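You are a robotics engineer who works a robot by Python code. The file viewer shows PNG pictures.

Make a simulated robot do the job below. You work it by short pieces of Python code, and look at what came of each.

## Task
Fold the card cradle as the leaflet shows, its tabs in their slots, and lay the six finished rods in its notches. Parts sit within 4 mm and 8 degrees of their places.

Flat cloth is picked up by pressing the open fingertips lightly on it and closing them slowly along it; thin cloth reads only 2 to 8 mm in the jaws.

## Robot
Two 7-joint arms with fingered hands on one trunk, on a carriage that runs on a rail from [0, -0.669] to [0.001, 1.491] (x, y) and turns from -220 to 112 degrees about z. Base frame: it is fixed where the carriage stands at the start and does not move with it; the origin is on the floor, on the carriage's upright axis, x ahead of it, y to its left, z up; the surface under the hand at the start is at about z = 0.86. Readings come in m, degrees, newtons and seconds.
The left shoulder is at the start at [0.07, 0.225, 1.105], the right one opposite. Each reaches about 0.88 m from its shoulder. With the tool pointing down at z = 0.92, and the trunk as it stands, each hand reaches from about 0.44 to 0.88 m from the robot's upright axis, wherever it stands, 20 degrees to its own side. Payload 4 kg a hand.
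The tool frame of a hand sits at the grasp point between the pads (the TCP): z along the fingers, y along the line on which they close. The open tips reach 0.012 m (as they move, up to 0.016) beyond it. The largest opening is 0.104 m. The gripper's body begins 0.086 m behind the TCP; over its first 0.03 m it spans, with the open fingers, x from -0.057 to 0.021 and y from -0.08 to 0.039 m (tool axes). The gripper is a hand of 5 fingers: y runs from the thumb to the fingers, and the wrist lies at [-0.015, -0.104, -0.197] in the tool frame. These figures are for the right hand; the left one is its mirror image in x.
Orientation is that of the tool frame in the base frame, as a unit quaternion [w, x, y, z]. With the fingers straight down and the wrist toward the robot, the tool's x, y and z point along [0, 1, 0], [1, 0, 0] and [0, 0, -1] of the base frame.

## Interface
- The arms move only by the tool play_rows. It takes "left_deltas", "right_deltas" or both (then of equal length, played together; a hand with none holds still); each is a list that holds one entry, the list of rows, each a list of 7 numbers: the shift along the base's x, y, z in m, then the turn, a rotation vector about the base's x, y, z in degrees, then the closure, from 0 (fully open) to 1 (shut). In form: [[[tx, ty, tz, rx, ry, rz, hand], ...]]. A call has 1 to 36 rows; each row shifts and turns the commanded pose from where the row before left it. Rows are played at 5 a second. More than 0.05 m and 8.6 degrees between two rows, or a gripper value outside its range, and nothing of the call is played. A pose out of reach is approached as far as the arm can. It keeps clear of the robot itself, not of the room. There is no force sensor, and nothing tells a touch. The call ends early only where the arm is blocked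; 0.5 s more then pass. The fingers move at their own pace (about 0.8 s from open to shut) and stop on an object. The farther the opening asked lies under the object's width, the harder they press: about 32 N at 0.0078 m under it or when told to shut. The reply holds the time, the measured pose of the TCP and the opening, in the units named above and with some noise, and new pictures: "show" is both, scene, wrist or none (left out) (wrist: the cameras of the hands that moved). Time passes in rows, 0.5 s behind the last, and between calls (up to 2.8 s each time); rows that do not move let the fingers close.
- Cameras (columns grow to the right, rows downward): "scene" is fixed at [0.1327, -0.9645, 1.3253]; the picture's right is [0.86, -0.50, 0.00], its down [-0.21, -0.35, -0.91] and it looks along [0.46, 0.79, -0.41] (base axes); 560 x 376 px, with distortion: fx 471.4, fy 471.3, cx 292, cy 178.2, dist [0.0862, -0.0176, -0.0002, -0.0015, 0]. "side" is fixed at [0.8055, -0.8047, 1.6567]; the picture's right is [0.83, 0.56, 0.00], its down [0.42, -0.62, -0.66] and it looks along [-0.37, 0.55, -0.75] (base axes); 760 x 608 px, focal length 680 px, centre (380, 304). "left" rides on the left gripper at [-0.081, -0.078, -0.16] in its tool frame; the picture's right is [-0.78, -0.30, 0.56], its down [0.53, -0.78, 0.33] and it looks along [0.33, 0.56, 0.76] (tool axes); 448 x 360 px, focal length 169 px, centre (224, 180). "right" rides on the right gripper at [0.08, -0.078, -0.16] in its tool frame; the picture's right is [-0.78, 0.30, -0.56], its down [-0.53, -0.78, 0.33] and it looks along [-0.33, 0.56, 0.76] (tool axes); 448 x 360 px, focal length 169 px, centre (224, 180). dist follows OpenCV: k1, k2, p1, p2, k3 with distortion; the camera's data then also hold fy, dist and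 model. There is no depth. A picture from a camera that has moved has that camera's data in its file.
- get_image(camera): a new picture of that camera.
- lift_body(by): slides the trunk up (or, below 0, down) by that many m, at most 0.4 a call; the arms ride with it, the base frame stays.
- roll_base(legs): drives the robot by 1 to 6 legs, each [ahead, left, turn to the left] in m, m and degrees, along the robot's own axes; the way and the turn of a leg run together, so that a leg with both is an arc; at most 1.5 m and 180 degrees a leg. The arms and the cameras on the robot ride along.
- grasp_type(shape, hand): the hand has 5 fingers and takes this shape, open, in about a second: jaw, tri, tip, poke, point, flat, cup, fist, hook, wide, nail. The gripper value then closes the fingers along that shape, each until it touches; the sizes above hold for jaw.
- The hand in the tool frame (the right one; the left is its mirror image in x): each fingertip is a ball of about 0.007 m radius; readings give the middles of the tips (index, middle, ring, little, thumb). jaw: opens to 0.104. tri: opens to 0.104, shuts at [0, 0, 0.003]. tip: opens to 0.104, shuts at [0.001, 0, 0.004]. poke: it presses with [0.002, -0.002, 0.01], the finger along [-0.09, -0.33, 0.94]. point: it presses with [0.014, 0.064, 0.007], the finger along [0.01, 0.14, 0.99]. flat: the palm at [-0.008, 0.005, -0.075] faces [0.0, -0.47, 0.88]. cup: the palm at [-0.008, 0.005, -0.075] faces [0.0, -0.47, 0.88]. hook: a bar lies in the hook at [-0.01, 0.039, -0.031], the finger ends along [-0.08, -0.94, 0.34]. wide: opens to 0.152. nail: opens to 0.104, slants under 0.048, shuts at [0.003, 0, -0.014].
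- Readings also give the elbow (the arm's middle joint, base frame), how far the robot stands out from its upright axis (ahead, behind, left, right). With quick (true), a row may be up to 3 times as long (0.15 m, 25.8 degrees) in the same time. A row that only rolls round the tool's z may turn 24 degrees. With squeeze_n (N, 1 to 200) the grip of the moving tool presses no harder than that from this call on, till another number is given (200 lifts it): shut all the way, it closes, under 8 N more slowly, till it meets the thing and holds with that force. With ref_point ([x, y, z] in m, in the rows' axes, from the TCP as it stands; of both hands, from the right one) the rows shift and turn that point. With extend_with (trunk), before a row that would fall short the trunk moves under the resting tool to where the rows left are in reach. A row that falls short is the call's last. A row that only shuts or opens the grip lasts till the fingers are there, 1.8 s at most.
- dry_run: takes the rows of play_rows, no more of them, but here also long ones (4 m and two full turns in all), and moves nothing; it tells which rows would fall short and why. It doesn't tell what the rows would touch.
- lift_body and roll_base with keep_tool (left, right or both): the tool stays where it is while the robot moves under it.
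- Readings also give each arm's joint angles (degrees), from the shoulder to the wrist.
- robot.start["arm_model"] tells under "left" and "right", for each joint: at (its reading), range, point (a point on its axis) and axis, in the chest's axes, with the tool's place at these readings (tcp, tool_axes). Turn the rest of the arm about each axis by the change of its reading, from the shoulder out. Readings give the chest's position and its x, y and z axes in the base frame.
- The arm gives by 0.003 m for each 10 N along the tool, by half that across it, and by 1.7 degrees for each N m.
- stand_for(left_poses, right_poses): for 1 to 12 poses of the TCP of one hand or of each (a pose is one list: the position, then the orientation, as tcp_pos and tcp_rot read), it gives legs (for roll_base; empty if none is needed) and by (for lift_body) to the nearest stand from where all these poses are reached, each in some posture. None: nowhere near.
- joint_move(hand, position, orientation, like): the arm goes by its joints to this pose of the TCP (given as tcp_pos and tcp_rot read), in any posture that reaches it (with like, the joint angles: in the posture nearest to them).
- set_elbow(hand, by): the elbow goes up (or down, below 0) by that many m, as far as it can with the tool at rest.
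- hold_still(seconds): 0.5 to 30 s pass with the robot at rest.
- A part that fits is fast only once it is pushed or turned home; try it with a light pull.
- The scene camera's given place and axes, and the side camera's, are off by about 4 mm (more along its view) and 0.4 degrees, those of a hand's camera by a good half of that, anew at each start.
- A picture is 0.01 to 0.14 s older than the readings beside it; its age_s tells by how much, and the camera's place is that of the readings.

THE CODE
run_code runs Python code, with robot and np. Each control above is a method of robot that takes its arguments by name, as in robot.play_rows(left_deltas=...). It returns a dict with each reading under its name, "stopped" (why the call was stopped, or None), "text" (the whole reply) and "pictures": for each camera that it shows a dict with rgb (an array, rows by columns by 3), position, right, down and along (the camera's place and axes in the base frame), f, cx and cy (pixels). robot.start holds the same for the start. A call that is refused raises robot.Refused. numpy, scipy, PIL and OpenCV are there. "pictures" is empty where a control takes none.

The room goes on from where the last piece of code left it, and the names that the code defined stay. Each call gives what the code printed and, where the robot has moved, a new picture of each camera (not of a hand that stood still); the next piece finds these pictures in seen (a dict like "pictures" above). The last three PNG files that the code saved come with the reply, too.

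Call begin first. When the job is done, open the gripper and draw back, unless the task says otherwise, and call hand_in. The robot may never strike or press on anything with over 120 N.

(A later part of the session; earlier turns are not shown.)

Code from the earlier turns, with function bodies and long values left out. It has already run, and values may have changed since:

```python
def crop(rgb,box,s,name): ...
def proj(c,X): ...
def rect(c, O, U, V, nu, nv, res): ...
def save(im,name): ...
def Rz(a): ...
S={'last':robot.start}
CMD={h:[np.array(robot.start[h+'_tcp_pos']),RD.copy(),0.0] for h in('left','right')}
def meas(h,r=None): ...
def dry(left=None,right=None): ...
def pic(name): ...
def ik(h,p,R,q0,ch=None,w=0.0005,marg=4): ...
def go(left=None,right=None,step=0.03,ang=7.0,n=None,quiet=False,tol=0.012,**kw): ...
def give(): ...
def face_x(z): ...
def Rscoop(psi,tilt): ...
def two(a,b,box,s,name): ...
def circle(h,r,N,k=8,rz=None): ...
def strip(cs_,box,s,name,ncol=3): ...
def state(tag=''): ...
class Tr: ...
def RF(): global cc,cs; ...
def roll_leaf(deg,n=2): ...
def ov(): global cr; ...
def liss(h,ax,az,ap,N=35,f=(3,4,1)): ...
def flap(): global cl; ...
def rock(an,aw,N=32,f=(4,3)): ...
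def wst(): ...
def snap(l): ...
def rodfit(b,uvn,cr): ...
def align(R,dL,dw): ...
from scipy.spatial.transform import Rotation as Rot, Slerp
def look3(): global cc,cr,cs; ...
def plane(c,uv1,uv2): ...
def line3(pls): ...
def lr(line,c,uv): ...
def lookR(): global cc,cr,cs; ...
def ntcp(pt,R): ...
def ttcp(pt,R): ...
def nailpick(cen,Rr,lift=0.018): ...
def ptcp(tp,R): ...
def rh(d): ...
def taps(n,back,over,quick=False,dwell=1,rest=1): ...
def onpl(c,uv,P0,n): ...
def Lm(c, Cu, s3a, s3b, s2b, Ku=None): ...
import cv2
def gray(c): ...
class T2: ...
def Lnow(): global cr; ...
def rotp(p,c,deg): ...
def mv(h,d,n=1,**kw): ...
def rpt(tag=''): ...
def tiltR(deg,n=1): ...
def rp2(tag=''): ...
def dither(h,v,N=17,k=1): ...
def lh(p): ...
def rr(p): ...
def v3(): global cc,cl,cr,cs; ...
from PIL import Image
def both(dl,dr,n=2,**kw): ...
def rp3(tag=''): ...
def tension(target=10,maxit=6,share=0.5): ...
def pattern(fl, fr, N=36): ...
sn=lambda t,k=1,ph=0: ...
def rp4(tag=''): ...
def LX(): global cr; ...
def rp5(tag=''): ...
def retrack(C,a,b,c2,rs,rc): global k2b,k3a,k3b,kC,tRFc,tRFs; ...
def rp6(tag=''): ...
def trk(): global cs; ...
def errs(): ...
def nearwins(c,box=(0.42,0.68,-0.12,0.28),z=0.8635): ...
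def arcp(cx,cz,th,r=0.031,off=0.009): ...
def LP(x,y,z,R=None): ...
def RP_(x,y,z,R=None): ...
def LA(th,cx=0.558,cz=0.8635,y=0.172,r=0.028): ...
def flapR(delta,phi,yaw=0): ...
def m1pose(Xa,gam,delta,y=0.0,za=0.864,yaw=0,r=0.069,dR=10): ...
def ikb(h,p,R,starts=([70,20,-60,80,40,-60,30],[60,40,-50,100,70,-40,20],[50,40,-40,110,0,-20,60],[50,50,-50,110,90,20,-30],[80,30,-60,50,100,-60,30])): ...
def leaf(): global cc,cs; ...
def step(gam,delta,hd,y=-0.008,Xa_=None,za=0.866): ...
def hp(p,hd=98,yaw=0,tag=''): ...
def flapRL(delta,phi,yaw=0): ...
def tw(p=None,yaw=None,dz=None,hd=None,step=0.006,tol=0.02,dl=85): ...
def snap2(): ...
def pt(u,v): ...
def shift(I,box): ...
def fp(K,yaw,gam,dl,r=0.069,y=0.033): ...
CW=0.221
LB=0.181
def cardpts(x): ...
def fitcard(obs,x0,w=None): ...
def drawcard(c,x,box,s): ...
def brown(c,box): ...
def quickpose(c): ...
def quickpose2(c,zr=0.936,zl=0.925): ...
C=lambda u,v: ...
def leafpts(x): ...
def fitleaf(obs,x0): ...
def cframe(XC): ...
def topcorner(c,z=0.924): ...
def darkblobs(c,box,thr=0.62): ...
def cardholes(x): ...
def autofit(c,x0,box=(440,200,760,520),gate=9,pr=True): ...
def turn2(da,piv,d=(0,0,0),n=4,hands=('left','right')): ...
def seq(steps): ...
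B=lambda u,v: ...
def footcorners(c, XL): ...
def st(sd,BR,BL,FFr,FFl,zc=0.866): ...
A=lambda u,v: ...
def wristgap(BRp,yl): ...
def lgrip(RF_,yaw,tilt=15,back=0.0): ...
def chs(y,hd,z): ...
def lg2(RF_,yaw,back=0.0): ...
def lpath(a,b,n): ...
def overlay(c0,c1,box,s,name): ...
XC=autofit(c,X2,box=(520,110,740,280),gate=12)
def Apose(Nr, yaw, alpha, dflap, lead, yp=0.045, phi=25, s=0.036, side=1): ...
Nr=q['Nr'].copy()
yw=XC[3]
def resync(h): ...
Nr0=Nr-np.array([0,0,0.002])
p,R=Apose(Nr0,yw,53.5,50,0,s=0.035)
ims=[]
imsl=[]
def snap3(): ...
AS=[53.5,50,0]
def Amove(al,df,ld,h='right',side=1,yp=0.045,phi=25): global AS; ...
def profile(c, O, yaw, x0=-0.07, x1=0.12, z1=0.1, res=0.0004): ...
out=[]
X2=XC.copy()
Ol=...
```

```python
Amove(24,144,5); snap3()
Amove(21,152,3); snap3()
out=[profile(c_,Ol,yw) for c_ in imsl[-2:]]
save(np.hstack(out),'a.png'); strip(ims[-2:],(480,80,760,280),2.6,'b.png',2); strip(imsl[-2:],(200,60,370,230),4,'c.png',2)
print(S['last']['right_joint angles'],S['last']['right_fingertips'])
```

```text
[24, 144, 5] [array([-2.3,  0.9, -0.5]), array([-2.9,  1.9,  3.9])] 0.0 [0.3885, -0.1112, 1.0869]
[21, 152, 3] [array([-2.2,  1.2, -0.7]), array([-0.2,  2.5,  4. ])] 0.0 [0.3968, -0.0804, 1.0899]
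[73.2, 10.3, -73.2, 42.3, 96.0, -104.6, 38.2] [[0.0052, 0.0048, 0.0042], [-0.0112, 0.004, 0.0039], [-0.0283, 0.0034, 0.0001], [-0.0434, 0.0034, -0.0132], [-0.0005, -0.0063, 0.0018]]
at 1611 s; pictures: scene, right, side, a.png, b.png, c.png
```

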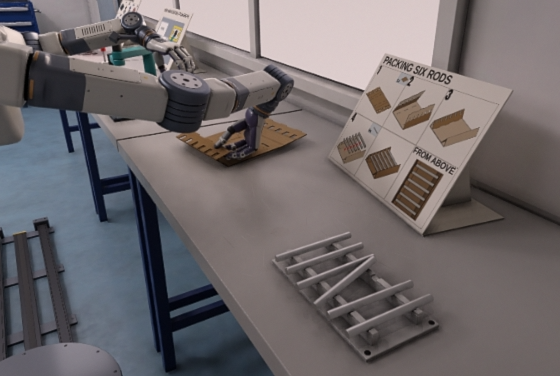

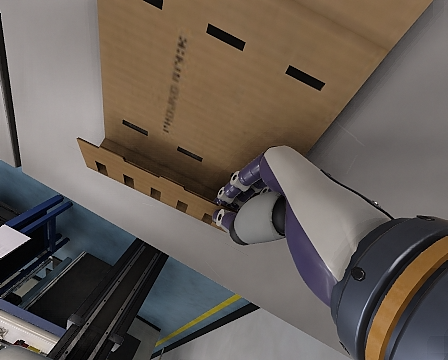

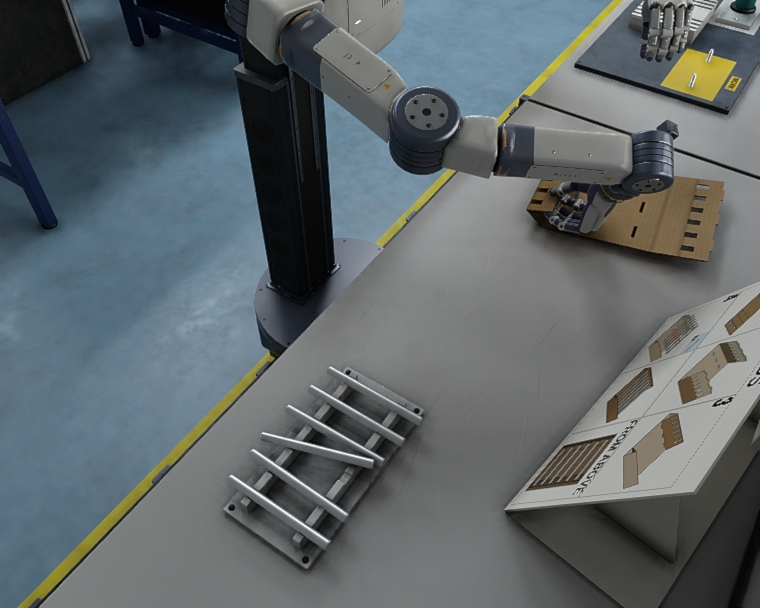

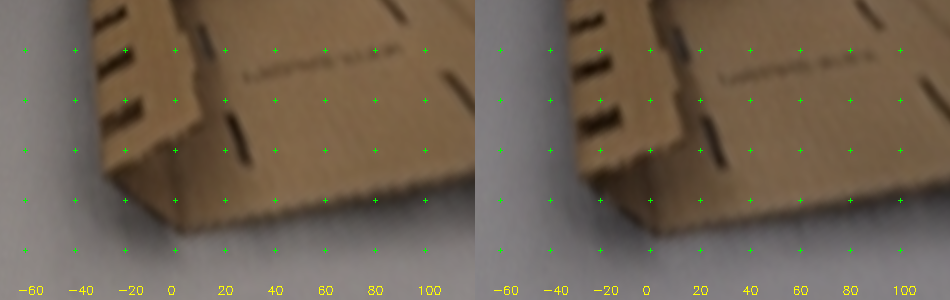

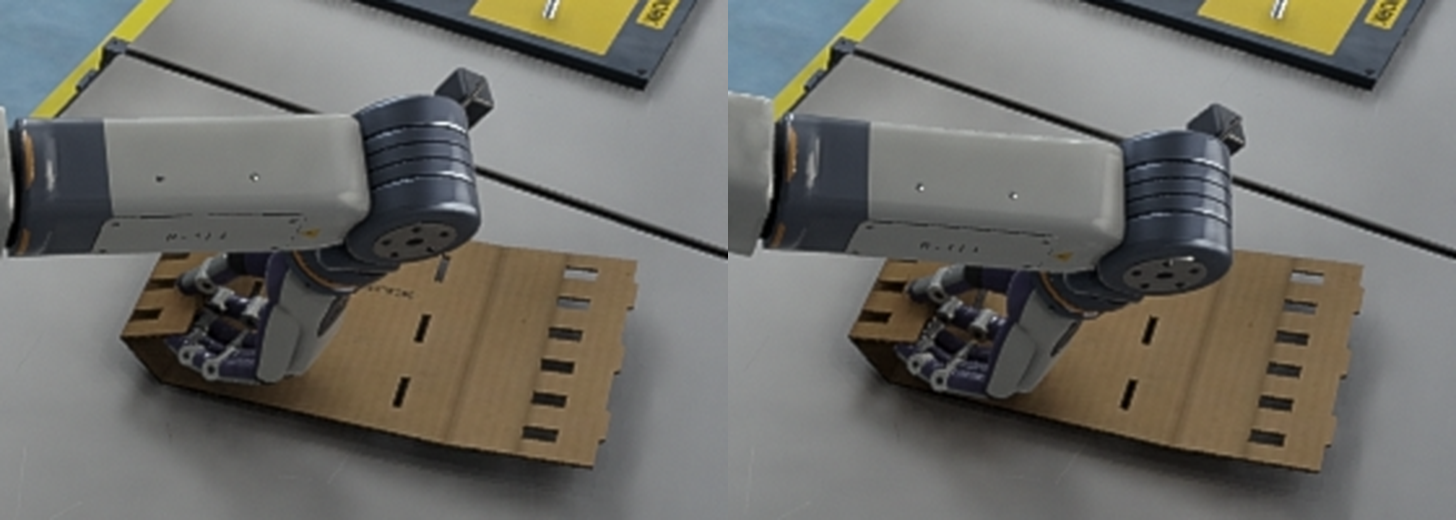

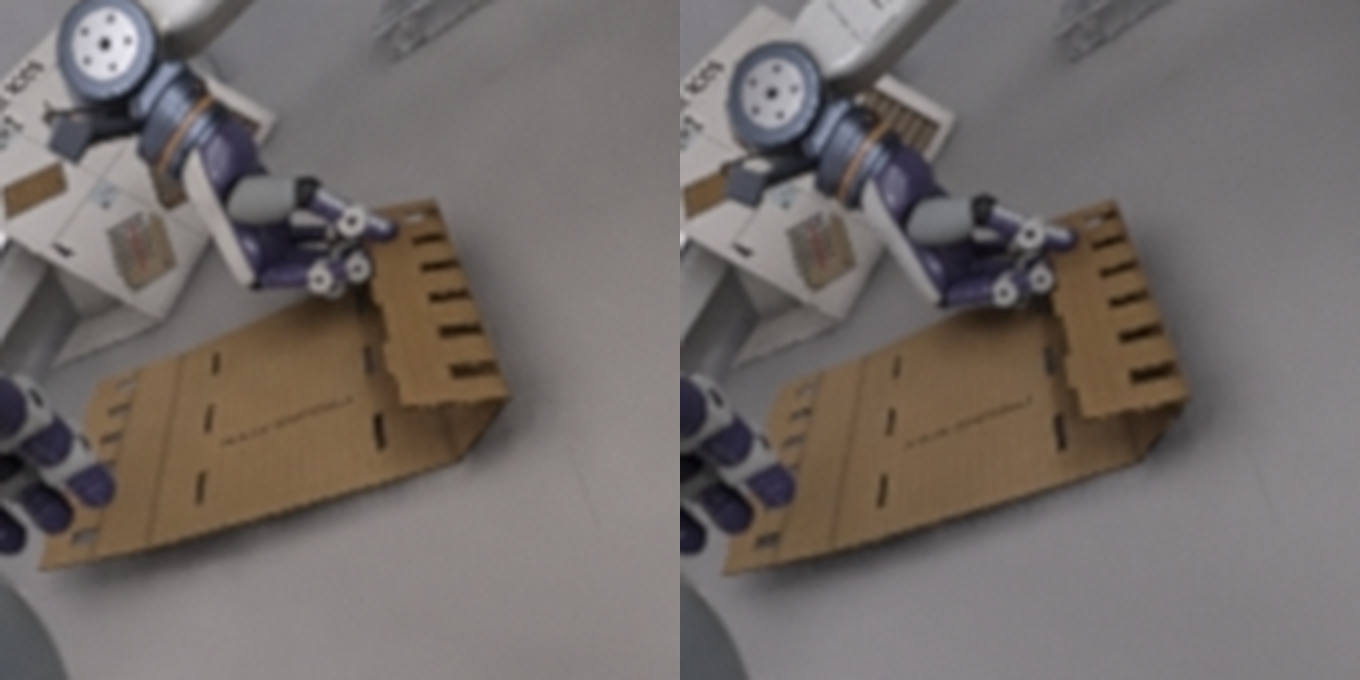

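```python
Amove(32,125,0); snap3()
Amove(32,100,0); snap3()
Amove(28,80,0); snap3()
out=[profile(c_,Ol,yw) for c_ in imsl[-3:]]
save(np.hstack(out),'a.png'); strip(ims[-3:],(480,60,760,280),1.8,'b.png',3)
for psi,P0 in((90,(0.59,0.03)),(100,(0.57,0.03)),(110,(0.55,0.03))):
    R=flapR(80,25,psi)[0]; p=np.array([P0[0],P0[1],0.92])
    pl=p+Rz(psi)@np.array([0.25,0,0.07]); Rl=flapR(32,-20,psi-180)[0]
    print(psi,ik('right',p,R,[70,30,-60,60,100,-70,0]),'\n   ',np.round(pl,3),ikb('left',pl,Rl,starts=([70,40,-60,80,110,-70,0],[45,65,-36,93,120,-60,-56])))
```

```text
[32, 125, 0] [array([-2.1,  0.9, -0.6]), array([-1.7,  1.6,  1.8])] 0.0 [0.3597, -0.1922, 1.0819]
[32, 100, 0] [array([-2.1,  1. , -0.7]), array([-1.4,  1.1,  0.4])] 0.0 [0.3079, -0.2562, 1.0696]
[28, 80, 0] [array([-2.2,  0.7, -0.4]), array([-0.7,  2. ,  0.3])] 0.0 [0.2582, -0.2893, 1.0494]
90 (array([  68.3,   23.3,  -55.4,   42.6,  110.1, -100.6,  -64.7]), np.float64(0.0), np.float64(0.0), array([ 0.371, -0.158,  1.074])) 
    [0.59 0.28 0.99] (array([  57.3,   18.2,  -34.6,   39.2,  134.4, -100.5,  -79.5]), np.float64(0.0), np.float64(0.0), array([0.352, 0.507, 1.019]))
100 (array([  68.8,   21.9,  -57. ,   42.6,  109.8, -106.7,  -70.1]), np.float64(0.0), np.float64(0.0), array([ 0.375, -0.149,  1.075])) 
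    [0.527 0.276 0.99 ] (array([ 36.7,  29.4, -26.9,  77. , 133.8, -79. , -69.6]), np.float64(0.0), np.float64(0.0), array([0.262, 0.57 , 0.951]))
110 (array([  70. ,   21.4,  -62.1,   44.4,  112.1, -111. ,  -75.2]), np.float64(0.0), np.float64(0.0), array([ 0.377, -0.146,  1.08 ])) 
    [0.464 0.265 0.99 ] (array([ 18.7,  33.5, -17.9, 101.6, 127.2, -63.1, -63.2]), np.float64(0.0), np.float64(0.0), array([0.178, 0.594, 0.916]))
at 1616 s; pictures: scene, right, side, a.png, b.png
```

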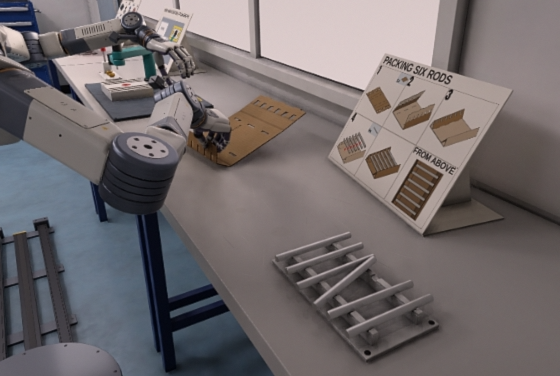

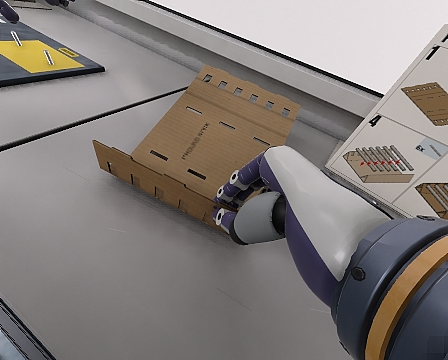

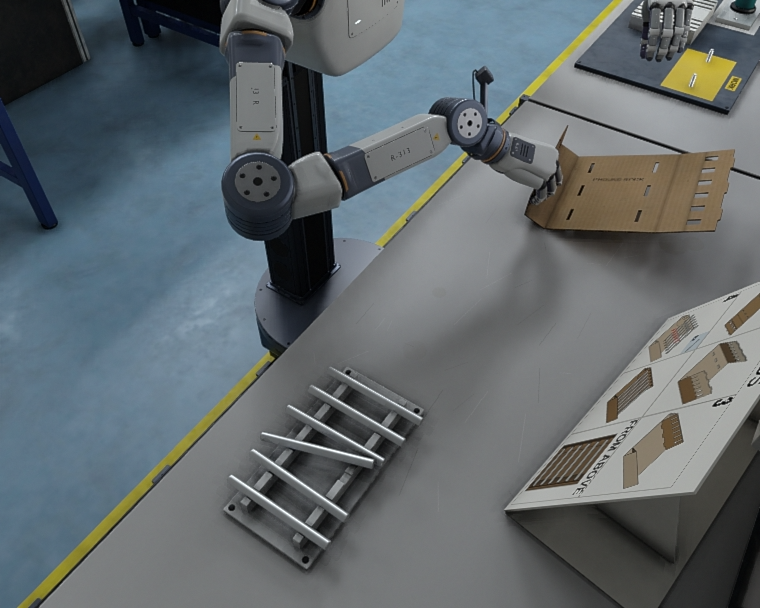

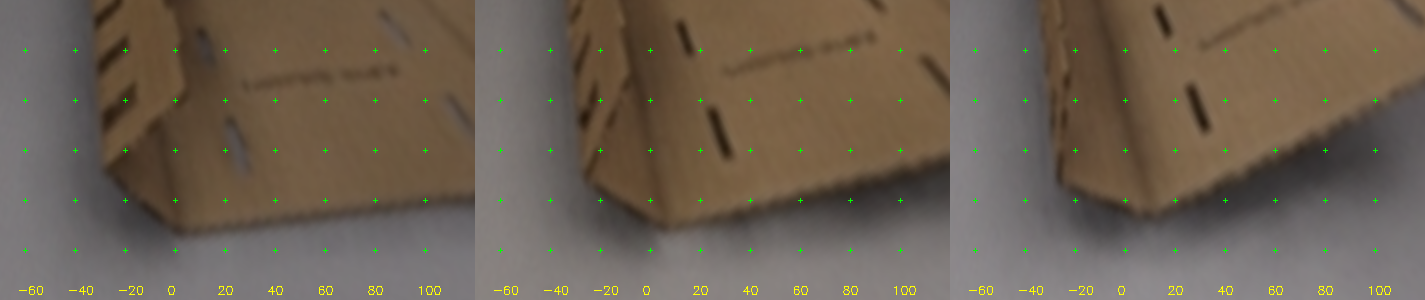

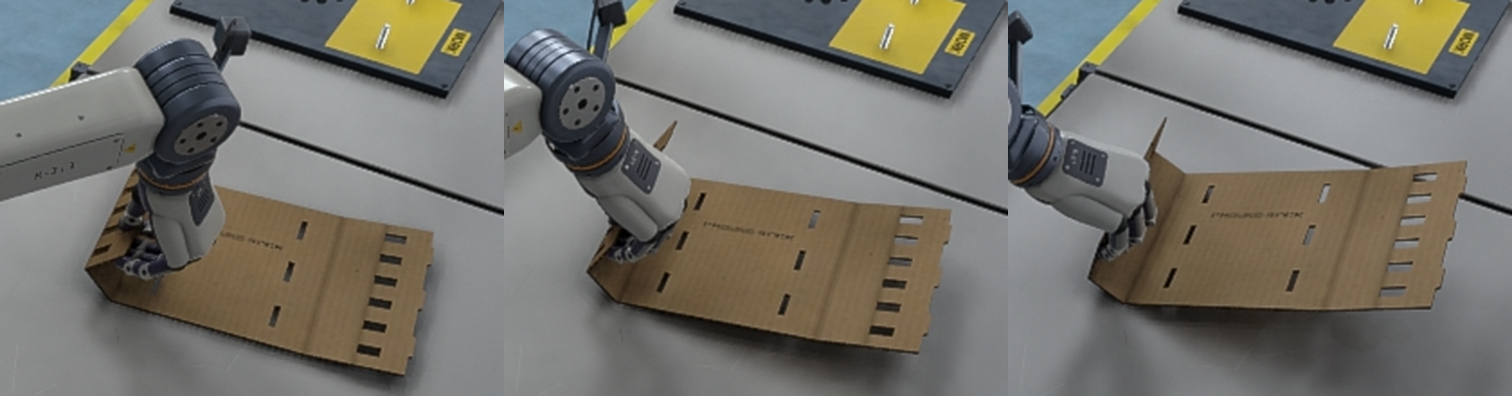

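```python
p0,R0,_=CMD['right']; pT=np.array([0.575,0.03,0.935]); w=[]
for s_ in np.linspace(0,1,21)[1:]:
    w.append((p0+(pT-p0)*min(1,s_*1.5),Rz((97-yw)*s_)@R0,1.0))
r=dry(right=w[3::4])
if 'every row' in r['text']:
    go(right=w,step=0.03,ang=6,tol=0.02)
```

```text
every row is in reach
right fingertips at the last pose, as now bent (base frame): [[0.566, 0.038, 0.936], [0.582, 0.038, 0.929], [0.598, 0.039, 0.924], [0.618, 0.038, 0.929], [0.574, 0.027, 0.934]]
right p [0.5731 0.0323 0.936 ] err mm [-1.9  2.3  1. ] rot err [-0.1 -0.3 -0. ] w 0.0 q [72.3, 24.9, -65.8, 45.5, 118.6, -101.7, -67.5] elb [0.3728, -0.1666, 1.0907]
t 1620.6 stopped None chest [-0.0001, 0.1854, 1.1829]
at 1621 s; pictures: scene, right, side
```

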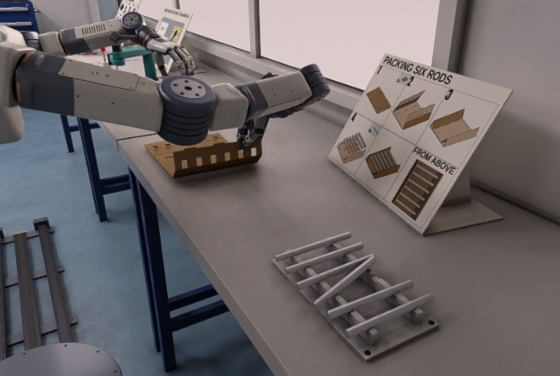

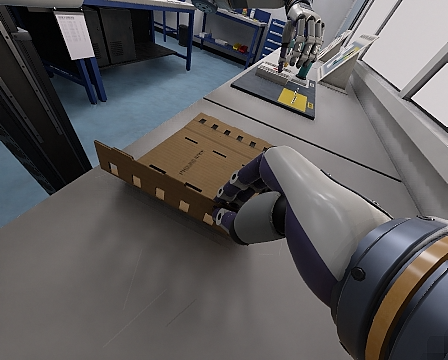

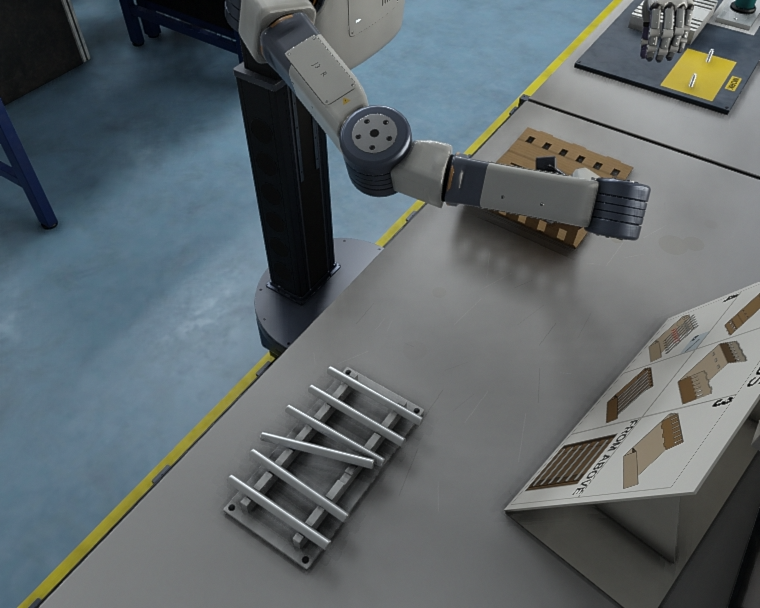

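```python
cs={k:pic(k) for k in ['side','scene','left','right']}
crop(cs['left']['rgb'],(200,40,448,260),4,'a.png'); crop(cs['scene']['rgb'],(130,100,290,200),7,'b.png'); crop(cs['right']['rgb'],(80,90,300,260),5,'c.png')
print(S['last']['right_fingertips'])
```

```text
[[0.0071, 0.0068, 0.0036], [-0.0107, 0.004, 0.0025], [-0.0273, 0.0019, 0.0], [-0.042, 0.0007, -0.0139], [0.0011, -0.0052, 0.0013]]
at 1621 s; pictures: a.png, b.png, c.png
```

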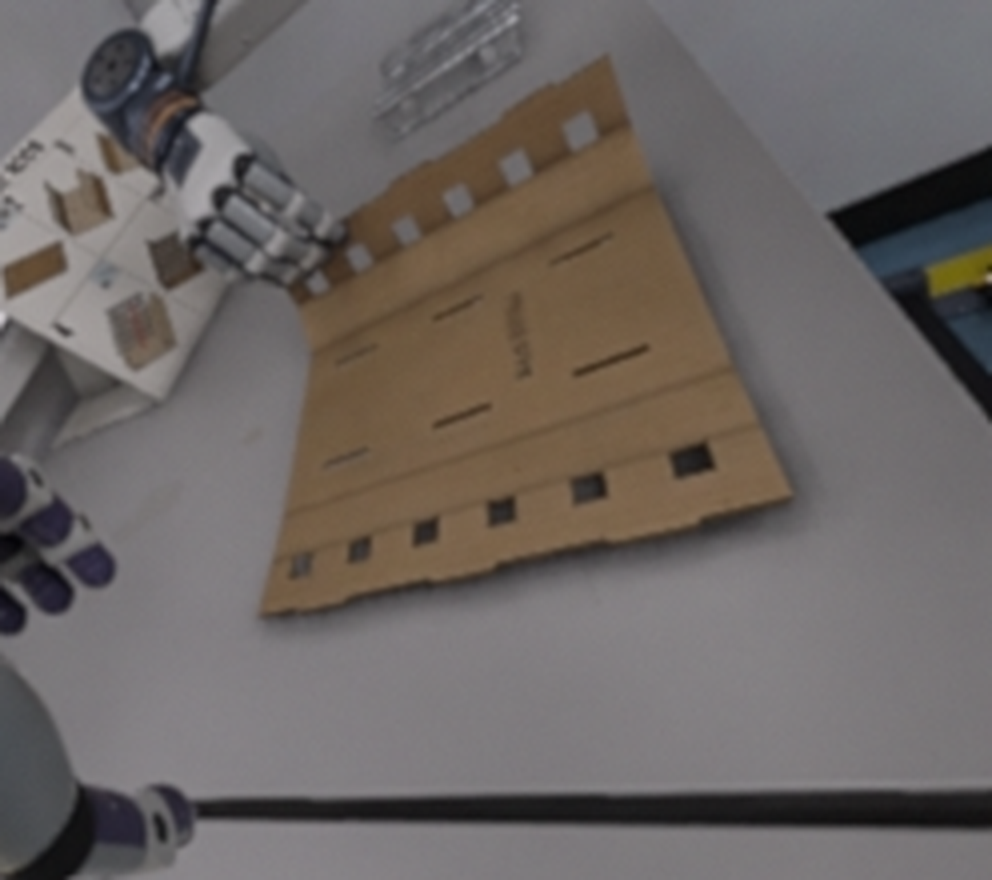

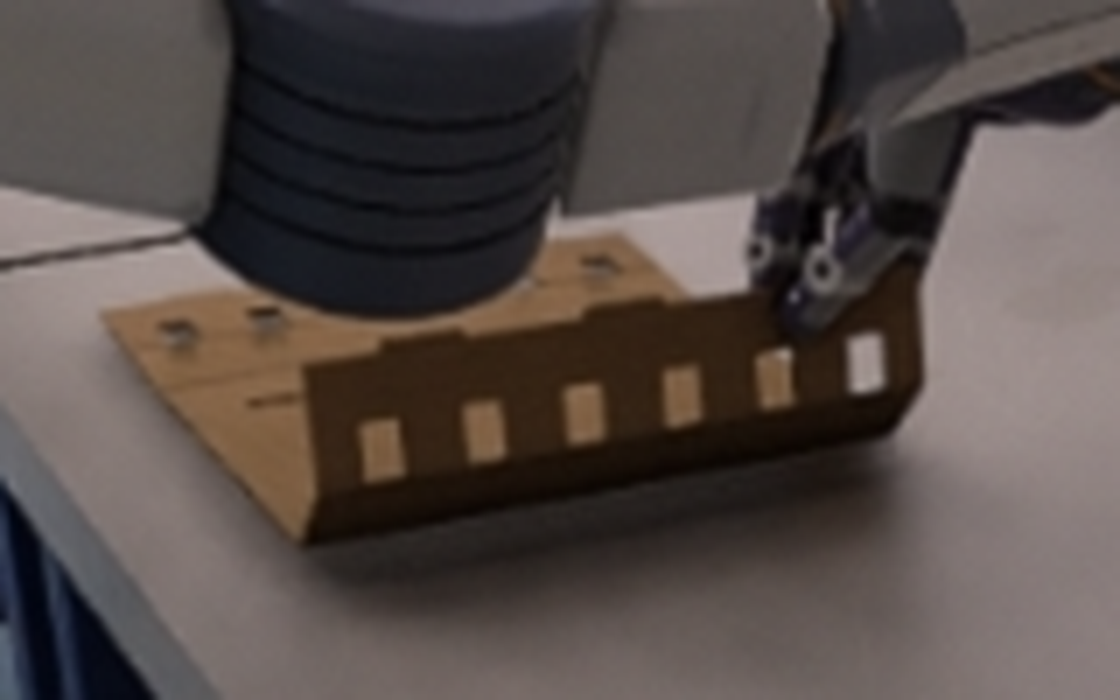

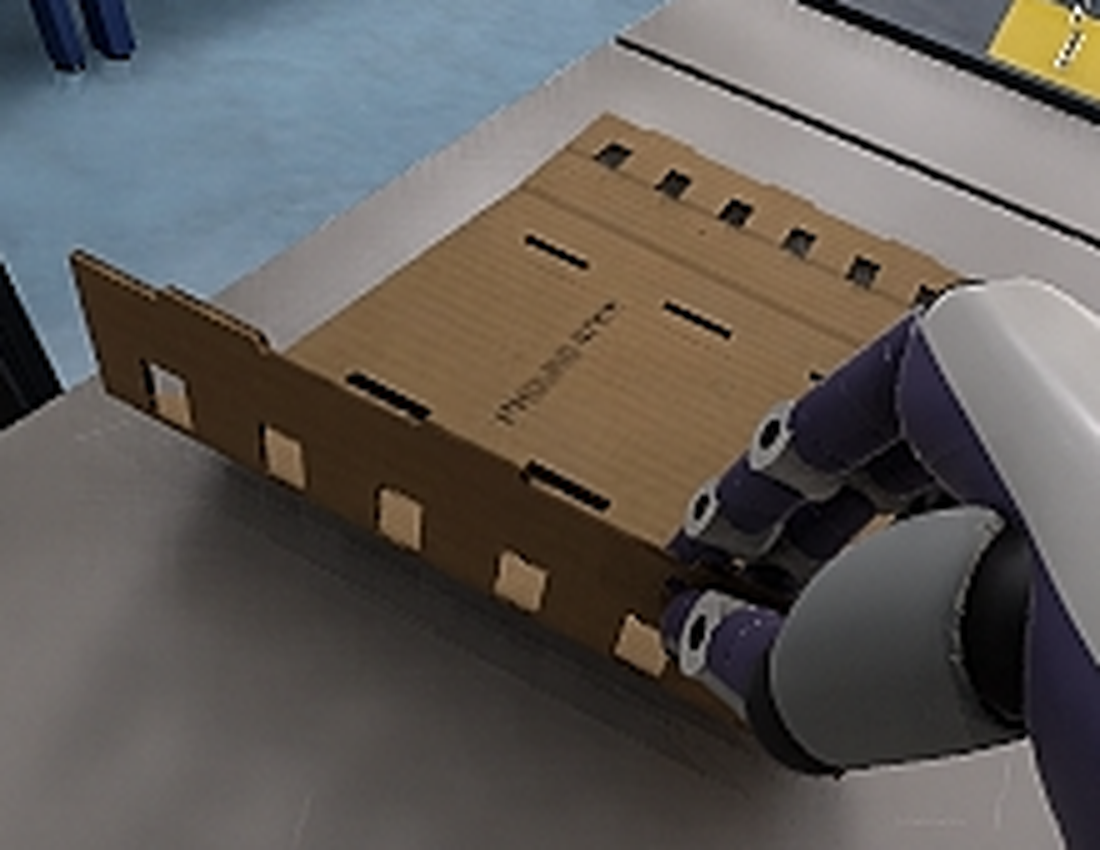

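```python
cl,sc,cr=cs['left'],cs['scene'],cs['right']
A=lambda u,v:(200+u/4-.5,40+v/4-.5); B=lambda u,v:(130+u/7-.5,100+v/7-.5); C=lambda u,v:(80+u/5-.5,90+v/5-.5)
LF=0.0435
obs=[(cl,'FFl',A(794,495)),(cl,'FFr',A(260,612)),(cl,'Kl',A(733,367)),(cl,'Kr',A(290,510)),(cl,'Nl',A(657,186)),(cl,'Nr',A(310,350)),(cl,'NWl',A(631,127)),(cl,'NFl',A(608,55)),
(sc,'FFl',B(100,313)),(sc,'FFr',B(622,232)),(sc,'Nl',B(303,545)),(sc,'NFl',B(303,368)),(sc,'NWl',B(316,497)),(sc,'NWr',B(924,385)),(sc,'Nr',B(888,432)),
(cr,'NFl',C(75,252)),(cr,'NWl',C(104,388)),(cr,'FFl',C(607,113)),(cr,'Kl',C(520,187))]
XC=fitcard(obs,[0.58,0.23,0.87,97,0,0,45,60,5,0])
for k,v in cardpts(XC).items(): print(k,np.round(v,3))
```

```text
x [0.6205 0.2356 0.8638] [89.3  1.   1.1 46.7 50.2  3.2 -0. ] res [-0.8 -0.3 -0.6  1.  -0.1 -0.7 -1.9  1.4 -0.7  0.1  0.8  1.7 -0.1 -1.3
  0.3  0.1 -1.  -0.9 -0.3 -0.3 -1.9 -0.2 -1.9 -1.6 -1.3 -1.4 -0.5 -0.9
 -0.   0.2 -0.   1.4 -0.   1.7 -0.6  1.6 -0.8  0.9]
Kr [0.62  0.236 0.864]
Kl [0.4   0.238 0.868]
Nr [0.618 0.055 0.867]
Nl [0.397 0.057 0.871]
NWr [0.619 0.026 0.898]
NWl [0.398 0.029 0.902]
NFr [0.62  0.032 0.941]
NFl [0.399 0.035 0.945]
FWr [0.621 0.278 0.865]
FWl [0.4   0.28  0.869]
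FFr [0.622 0.321 0.867]
FFl [0.401 0.324 0.871]
at 1621 s; pictures: none, as the robot has not moved
```

```python
q=cardpts(XC); hinge=q['NWr']; yc=XC[3]; ax=Rz(yc)@np.array([0,1.,0])
p0,R0,_=CMD['right']; w=[]
for s_ in np.linspace(0,1,5)[1:]:
    Q=Rot.from_rotvec(np.radians(18*s_)*ax).as_matrix(); w.append((hinge+Q@(p0-hinge)+np.array([0,0,-0.003*s_]),Q@R0,1.0))
go(right=w,quiet=True,tol=0.02)
p,R,_=CMD['right']; go(right=(p,R,0.85),n=2,quiet=True); go(right=(p,R,0.45),n=3,quiet=True)
go(right=(p-0.05*R[:,2]+np.array([0,0,0.02]),R,0.45),n=4)
ims=[];imsl=[];imsr=[];ims2=[]
for t in (0,5,20):
    if t: robot.hold_still(seconds=t)
    imsl.append(pic('left')); imsr.append(pic('right')); ims2.append(pic('scene'))
strip(imsr,(80,120,300,300),2.4,'a.png',3); strip(ims2,(130,100,290,200),3.3,'b.png',3)
Ol=q['Nl']; save(np.hstack([profile(c_,Ol,yc) for c_ in ims2]),'c.png')
```

```text
right p [0.5952 0.0514 0.9941] err mm [-2.   1.4  0.9] rot err [ 0.1 -0.1  0.1] w 0.0558 q [84.2, 15.2, -72.8, 36.9, 110.9, -107.8, -58.2] elb [0.4037, -0.1101, 1.1533]
t 1626.6 stopped None chest [-0.0007, 0.1845, 1.1814]
at 1652 s; pictures: scene, right, side, a.png, b.png, c.png
```

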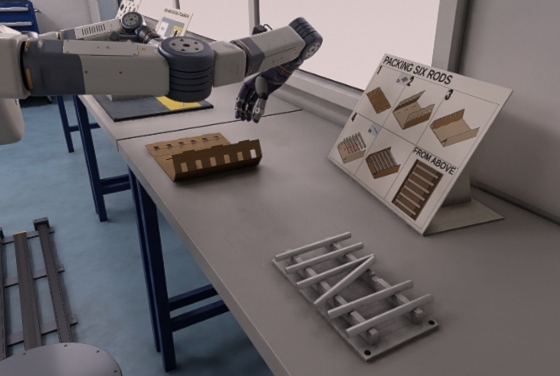

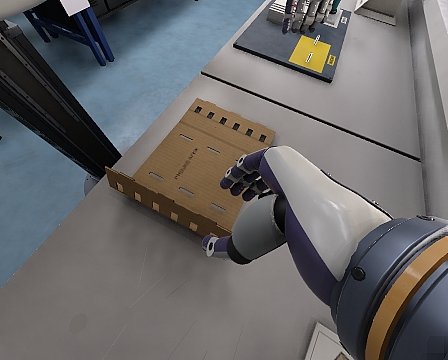

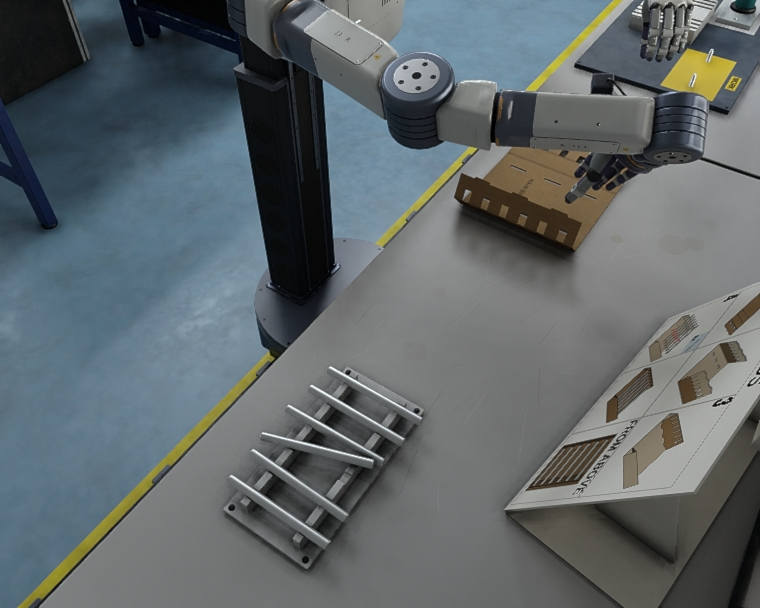

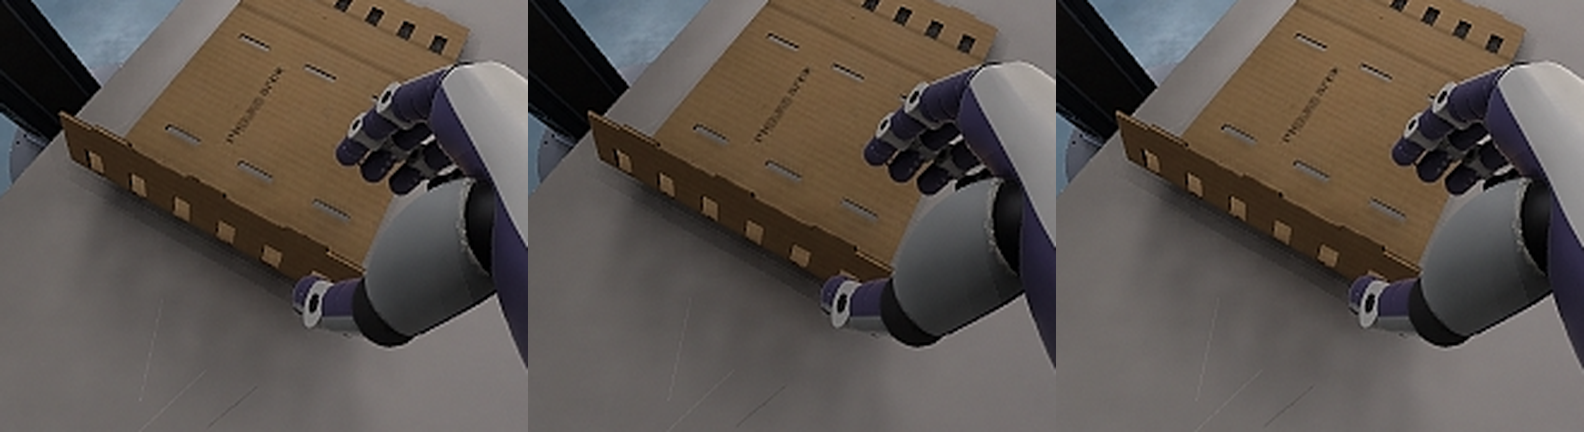

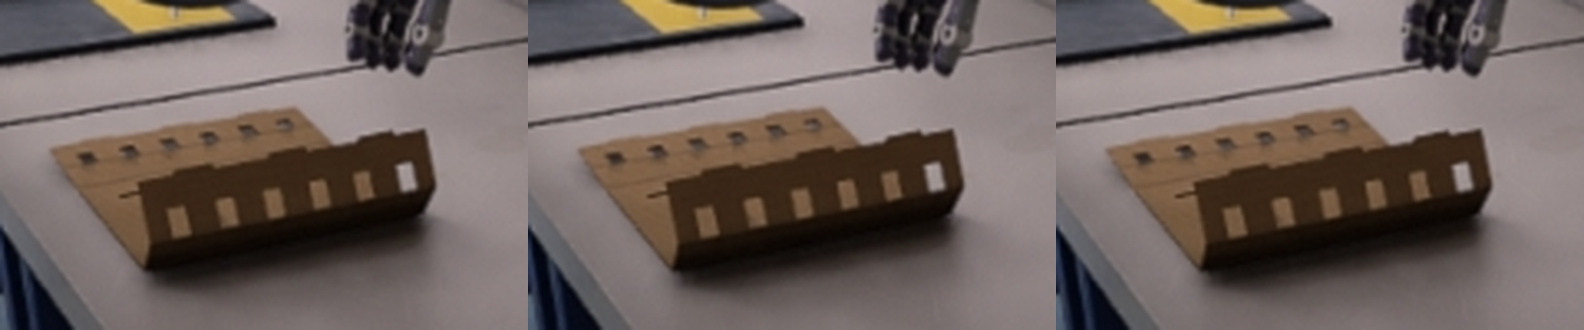

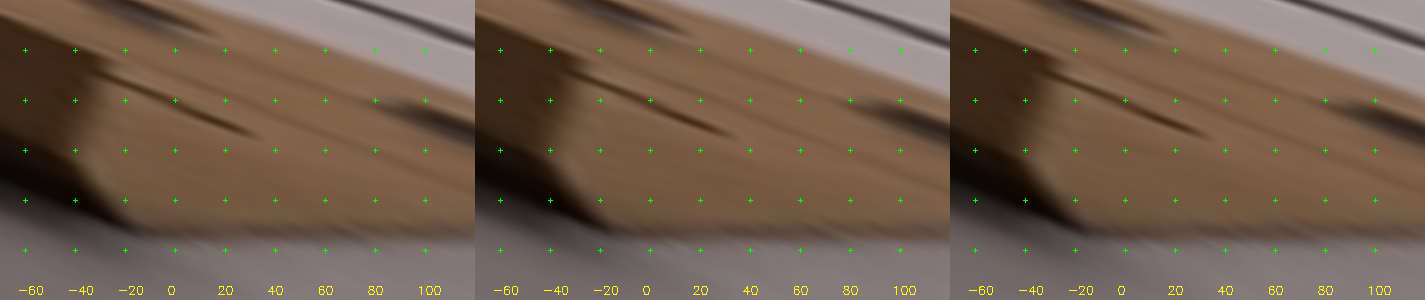

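```python
def blobs2(c,x,margin=4):
    # holes (non-brown spots) inside the predicted card outline
    q=cardpts(x); P_=np.array([proj(c,v) for v in q.values()])
    H,W=c['rgb'].shape[:2]; box=(max(0,int(P_[:,0].min())-15),max(0,int(P_[:,1].min())-15),min(W,int(P_[:,0].max())+15),min(H,int(P_[:,1].max())+15))
    return darkblobs(c,box)
def cardholes(x):
    q=cardpts(x); out=[]; v=(q['Kl']-q['Kr'])/CW
    for s in (0.0335,0.1475):
        for y in (0.0395,0.1105,0.1815): out.append(q['Kr']+(q['Nr']-q['Kr'])*s/LB+v*y)
    for a,b in(('FW','FF'),('NW','NF')):
        for i in range(6): out.append(q[a+'r']+(q[b+'r']-q[a+'r'])*0.0108/LF+v*(0.023+0.035*i))
    return np.array(out)
cl,cr,sc,sd=imsl[-1],imsr[-1],ims2[-1],seen['side']
crop(cl['rgb'],(220,40,448,260),4,'a.png'); crop(sd['rgb'],(440,130,640,270),5,'b.png'); crop(cr['rgb'],(90,85,300,255),5,'c.png')
for dl,ph in((35,0),(35,15),(45,0),(130,0)):
    R=flapR(dl,ph,-90)[0]; p=np.array([0.51,0.27,0.99 if dl<40 else 0.92]); print('L',dl,ph,ikb('left',p,R,starts=([45,65,-36,93,120,-60,-56],[70,40,-60,80,110,-70,0])))
for dl in(105,63):
    print('R',dl,ik('right',np.array([0.51,0.02,0.925]),flapR(dl,0,90)[0],S['last']['right_joint angles']))
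```

```text
L 35 0 (array([ 33.9,  38.7, -32.2,  90.9, 135.3, -64.6, -77.9]), np.float64(0.0), np.float64(0.0), array([0.234, 0.614, 0.965]))
L 35 15 (array([ 24.4,  41.3, -26.7, 102.5, 129.8, -49.8, -82.4]), np.float64(0.0), np.float64(0.0), array([0.192, 0.628, 0.951]))
L 45 0 (array([ 34.4,  39.4, -38.3,  88.2, 128.1, -64. , -79.7]), np.float64(0.0), np.float64(0.0), array([0.234, 0.616, 0.967]))
L 130 0 (array([  75. ,   20.1,  -77.1,   90. ,   74.7, -100.2,  -22.9]), np.float64(0.0), np.float64(0.0), array([0.384, 0.509, 1.102]))
R 105 (array([ 70.8,  45.1, -70.5,  99.6,  91.2, -80.3, -38.6]), np.float64(0.0), np.float64(0.0), array([ 0.312, -0.267,  1.104]))
R 63 (array([ 48.3,  54. , -52.6,  91.8, 126.8, -64.6, -73.8]), np.float64(0.0), np.float64(0.0), array([ 0.238, -0.305,  1.049]))
at 1652 s; pictures: a.png, b.png, c.png
```

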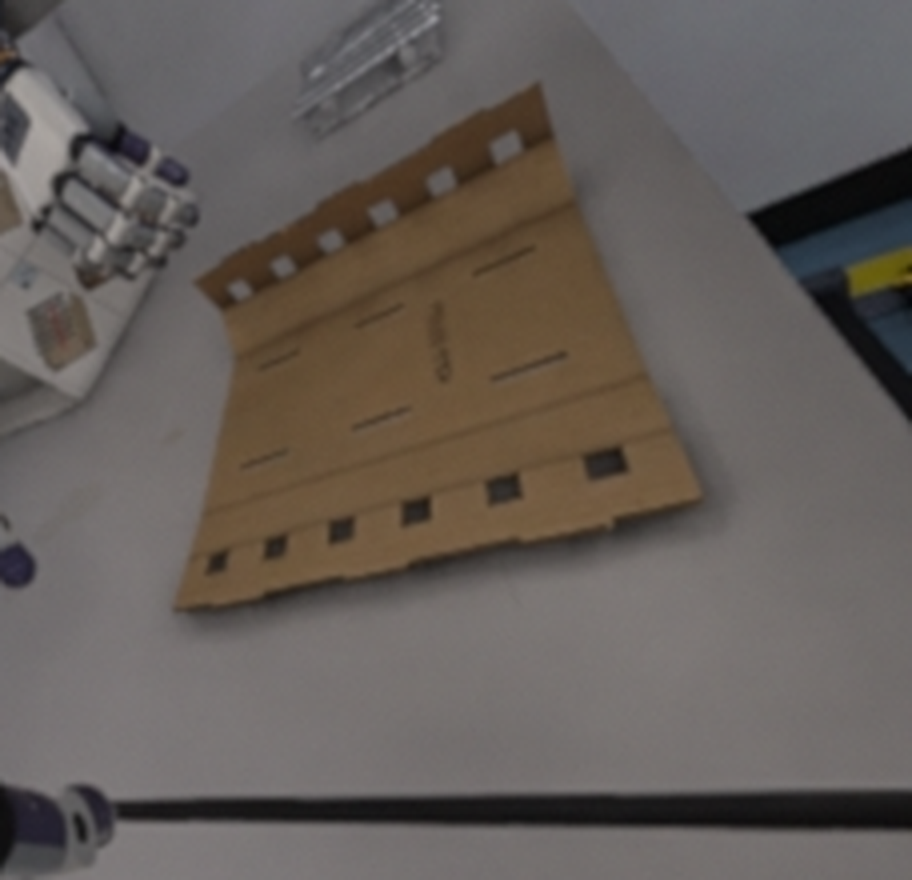

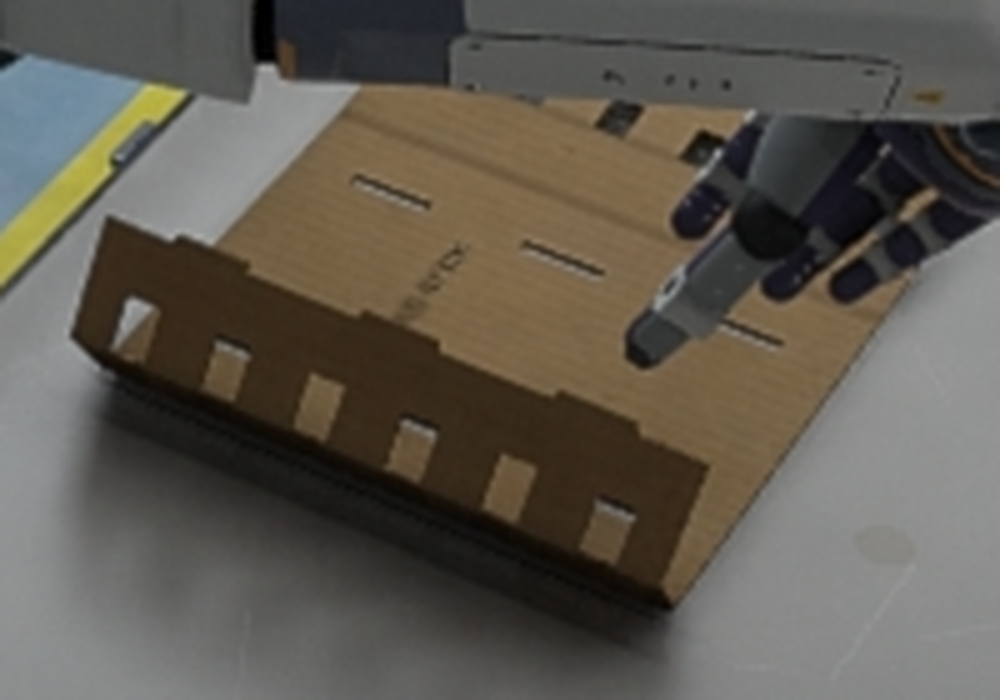

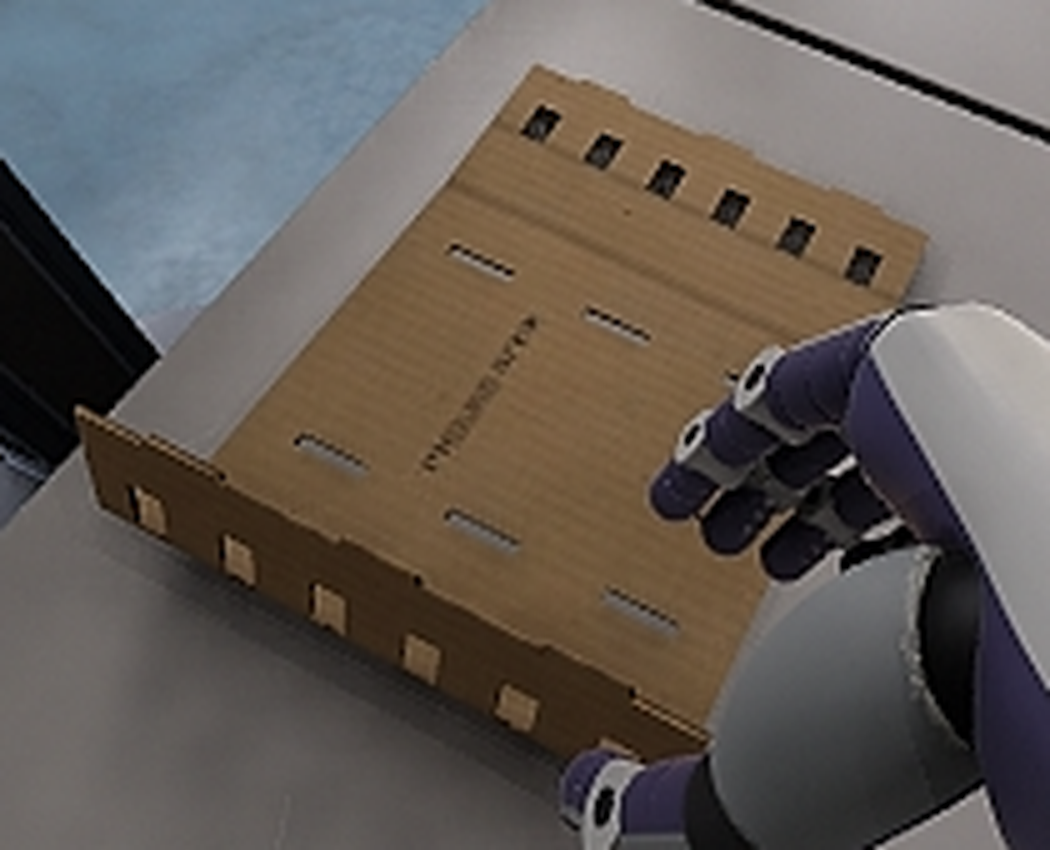

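```python
import time
cl,cr,sc,sd=[pic(n) for n in ('left','right','scene','side')]
obs=[(cl,'FFl',(220+703/4,40+497/4)),(cl,'FFr',(220+174/4,40+608/4)),(cl,'Nl',(220+578/4,40+203/4)),(cl,'NFl',(220+541/4,40+83/4)),(cl,'NFr',(220+194/4,40+281/4)),
(sd,'NFl',(440+108/5,130+216/5)),(sd,'NFr',(440+709/5,130+466/5)),(sd,'NWl',(440+71/5,130+337/5)),(sd,'NWr',(440+672/5,130+607/5)),(sd,'Kr',(440+912/5,130+285/5)),
(cr,'FFl',(90+537/5,85+65/5)),(cr,'FFr',(90+929/5,85+236/5)),(cr,'NFl',(90+78/5,85+407/5)),(cr,'NWl',(90+100/5,85+507/5))]
XC=fitcard(obs,XC)
Image.fromarray(drawcard(sd,XC,(400,80,700,320),3.5)).save('a.png')
Image.fromarray(drawcard(cl,XC,(0,0,448,360),2.5)).save('b.png')
Image.fromarray(sd['rgb']).save('c.png')
print({k:np.round(v,3) for k,v in cardpts(XC).items()})
print(robot.start['text'][:1500])
```

```text
x [0.6231 0.2438 0.8766] [ 89.    0.3  -3.5  40.2  75.9  16.1 -46.4] res [-1.1  0.1 -1.8  1.3 -1.  -0.8 -0.9  0.6 -1.   1.6 -0.2  0.6 -0.1  0.8
  0.2 -0.2 -2.6 -3.2 -2.6 -0.9 -0.9 -0.1 -0.5  0.6  0.2  1.   0.8 -0.5]
{'Kr': array([0.623, 0.244, 0.877]), 'Kl': array([0.402, 0.248, 0.878]), 'Nr': array([0.62 , 0.063, 0.866]), 'Nl': array([0.399, 0.067, 0.867]), 'NWr': array([0.62 , 0.03 , 0.891]), 'NWl': array([0.399, 0.033, 0.892]), 'NFr': array([0.62 , 0.046, 0.931]), 'NFl': array([0.399, 0.05 , 0.932]), 'FWr': array([0.624, 0.283, 0.891]), 'FWl': array([0.403, 0.287, 0.892]), 'FFr': array([0.624, 0.322, 0.871]), 'FFl': array([0.403, 0.326, 0.872])}
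time_s: 0.0
left_tcp_pos: [0.6219, -0.0635, 1.1828]
left_tcp_rot: [0.0, 0.707, 0.707, -0.001]
left_gripper_width: 0.1035
left_shape: jaw
left_fingertips: [[-0.0058, 0.0583, 0.0026], [0.0106, 0.0589, 0.0041], [0.0277, 0.0602, 0.0006], [0.0434, 0.0573, -0.019], [0.0004, -0.0589, 0.0021]]
left_joint angles: [92.8, -16.6, -27.4, 59.6, 15.2, -115.1, 35.4]
left_elbow: [0.3951, 0.1205, 1.1382]
right_tcp_pos: [0.3546, -0.522, 1.1188]
right_tcp_rot: [0.0, 0.707, 0.707, -0.001]
right_gripper_width: 0.1035
right_shape: jaw
right_fingertips: [[0.0061, 0.0582, 0.0031], [-0.0107, 0.0592, 0.0042], [-0.0273, 0.059, -0.0004], [-0.0425, 0.0572, -0.0193], [-0.0002, -0.0585, 0.0019]]
right_joint angles: [2.7, 76.8, 54.8, 108.7, 85.5, -112.0, 8.4]
right_elbow: [0.0825, -0.56, 1.0436]
trunk travel left (down, up): [-0.6, 0.34]
robot x, y, heading: [-0.0007, 0.0028, 0.3]
stands out: [0.698, 0.228, 1.711, 0.889]
chest position: [-0.0005, 0.0006, 1.1053]
chest axes: [[1.0, 0.0, 0.0], [0.0, 1.0, 0.0], [0.0, 0.0, 1.0]]
at 1652 s; pictures: a.png, b.png, c.png
```

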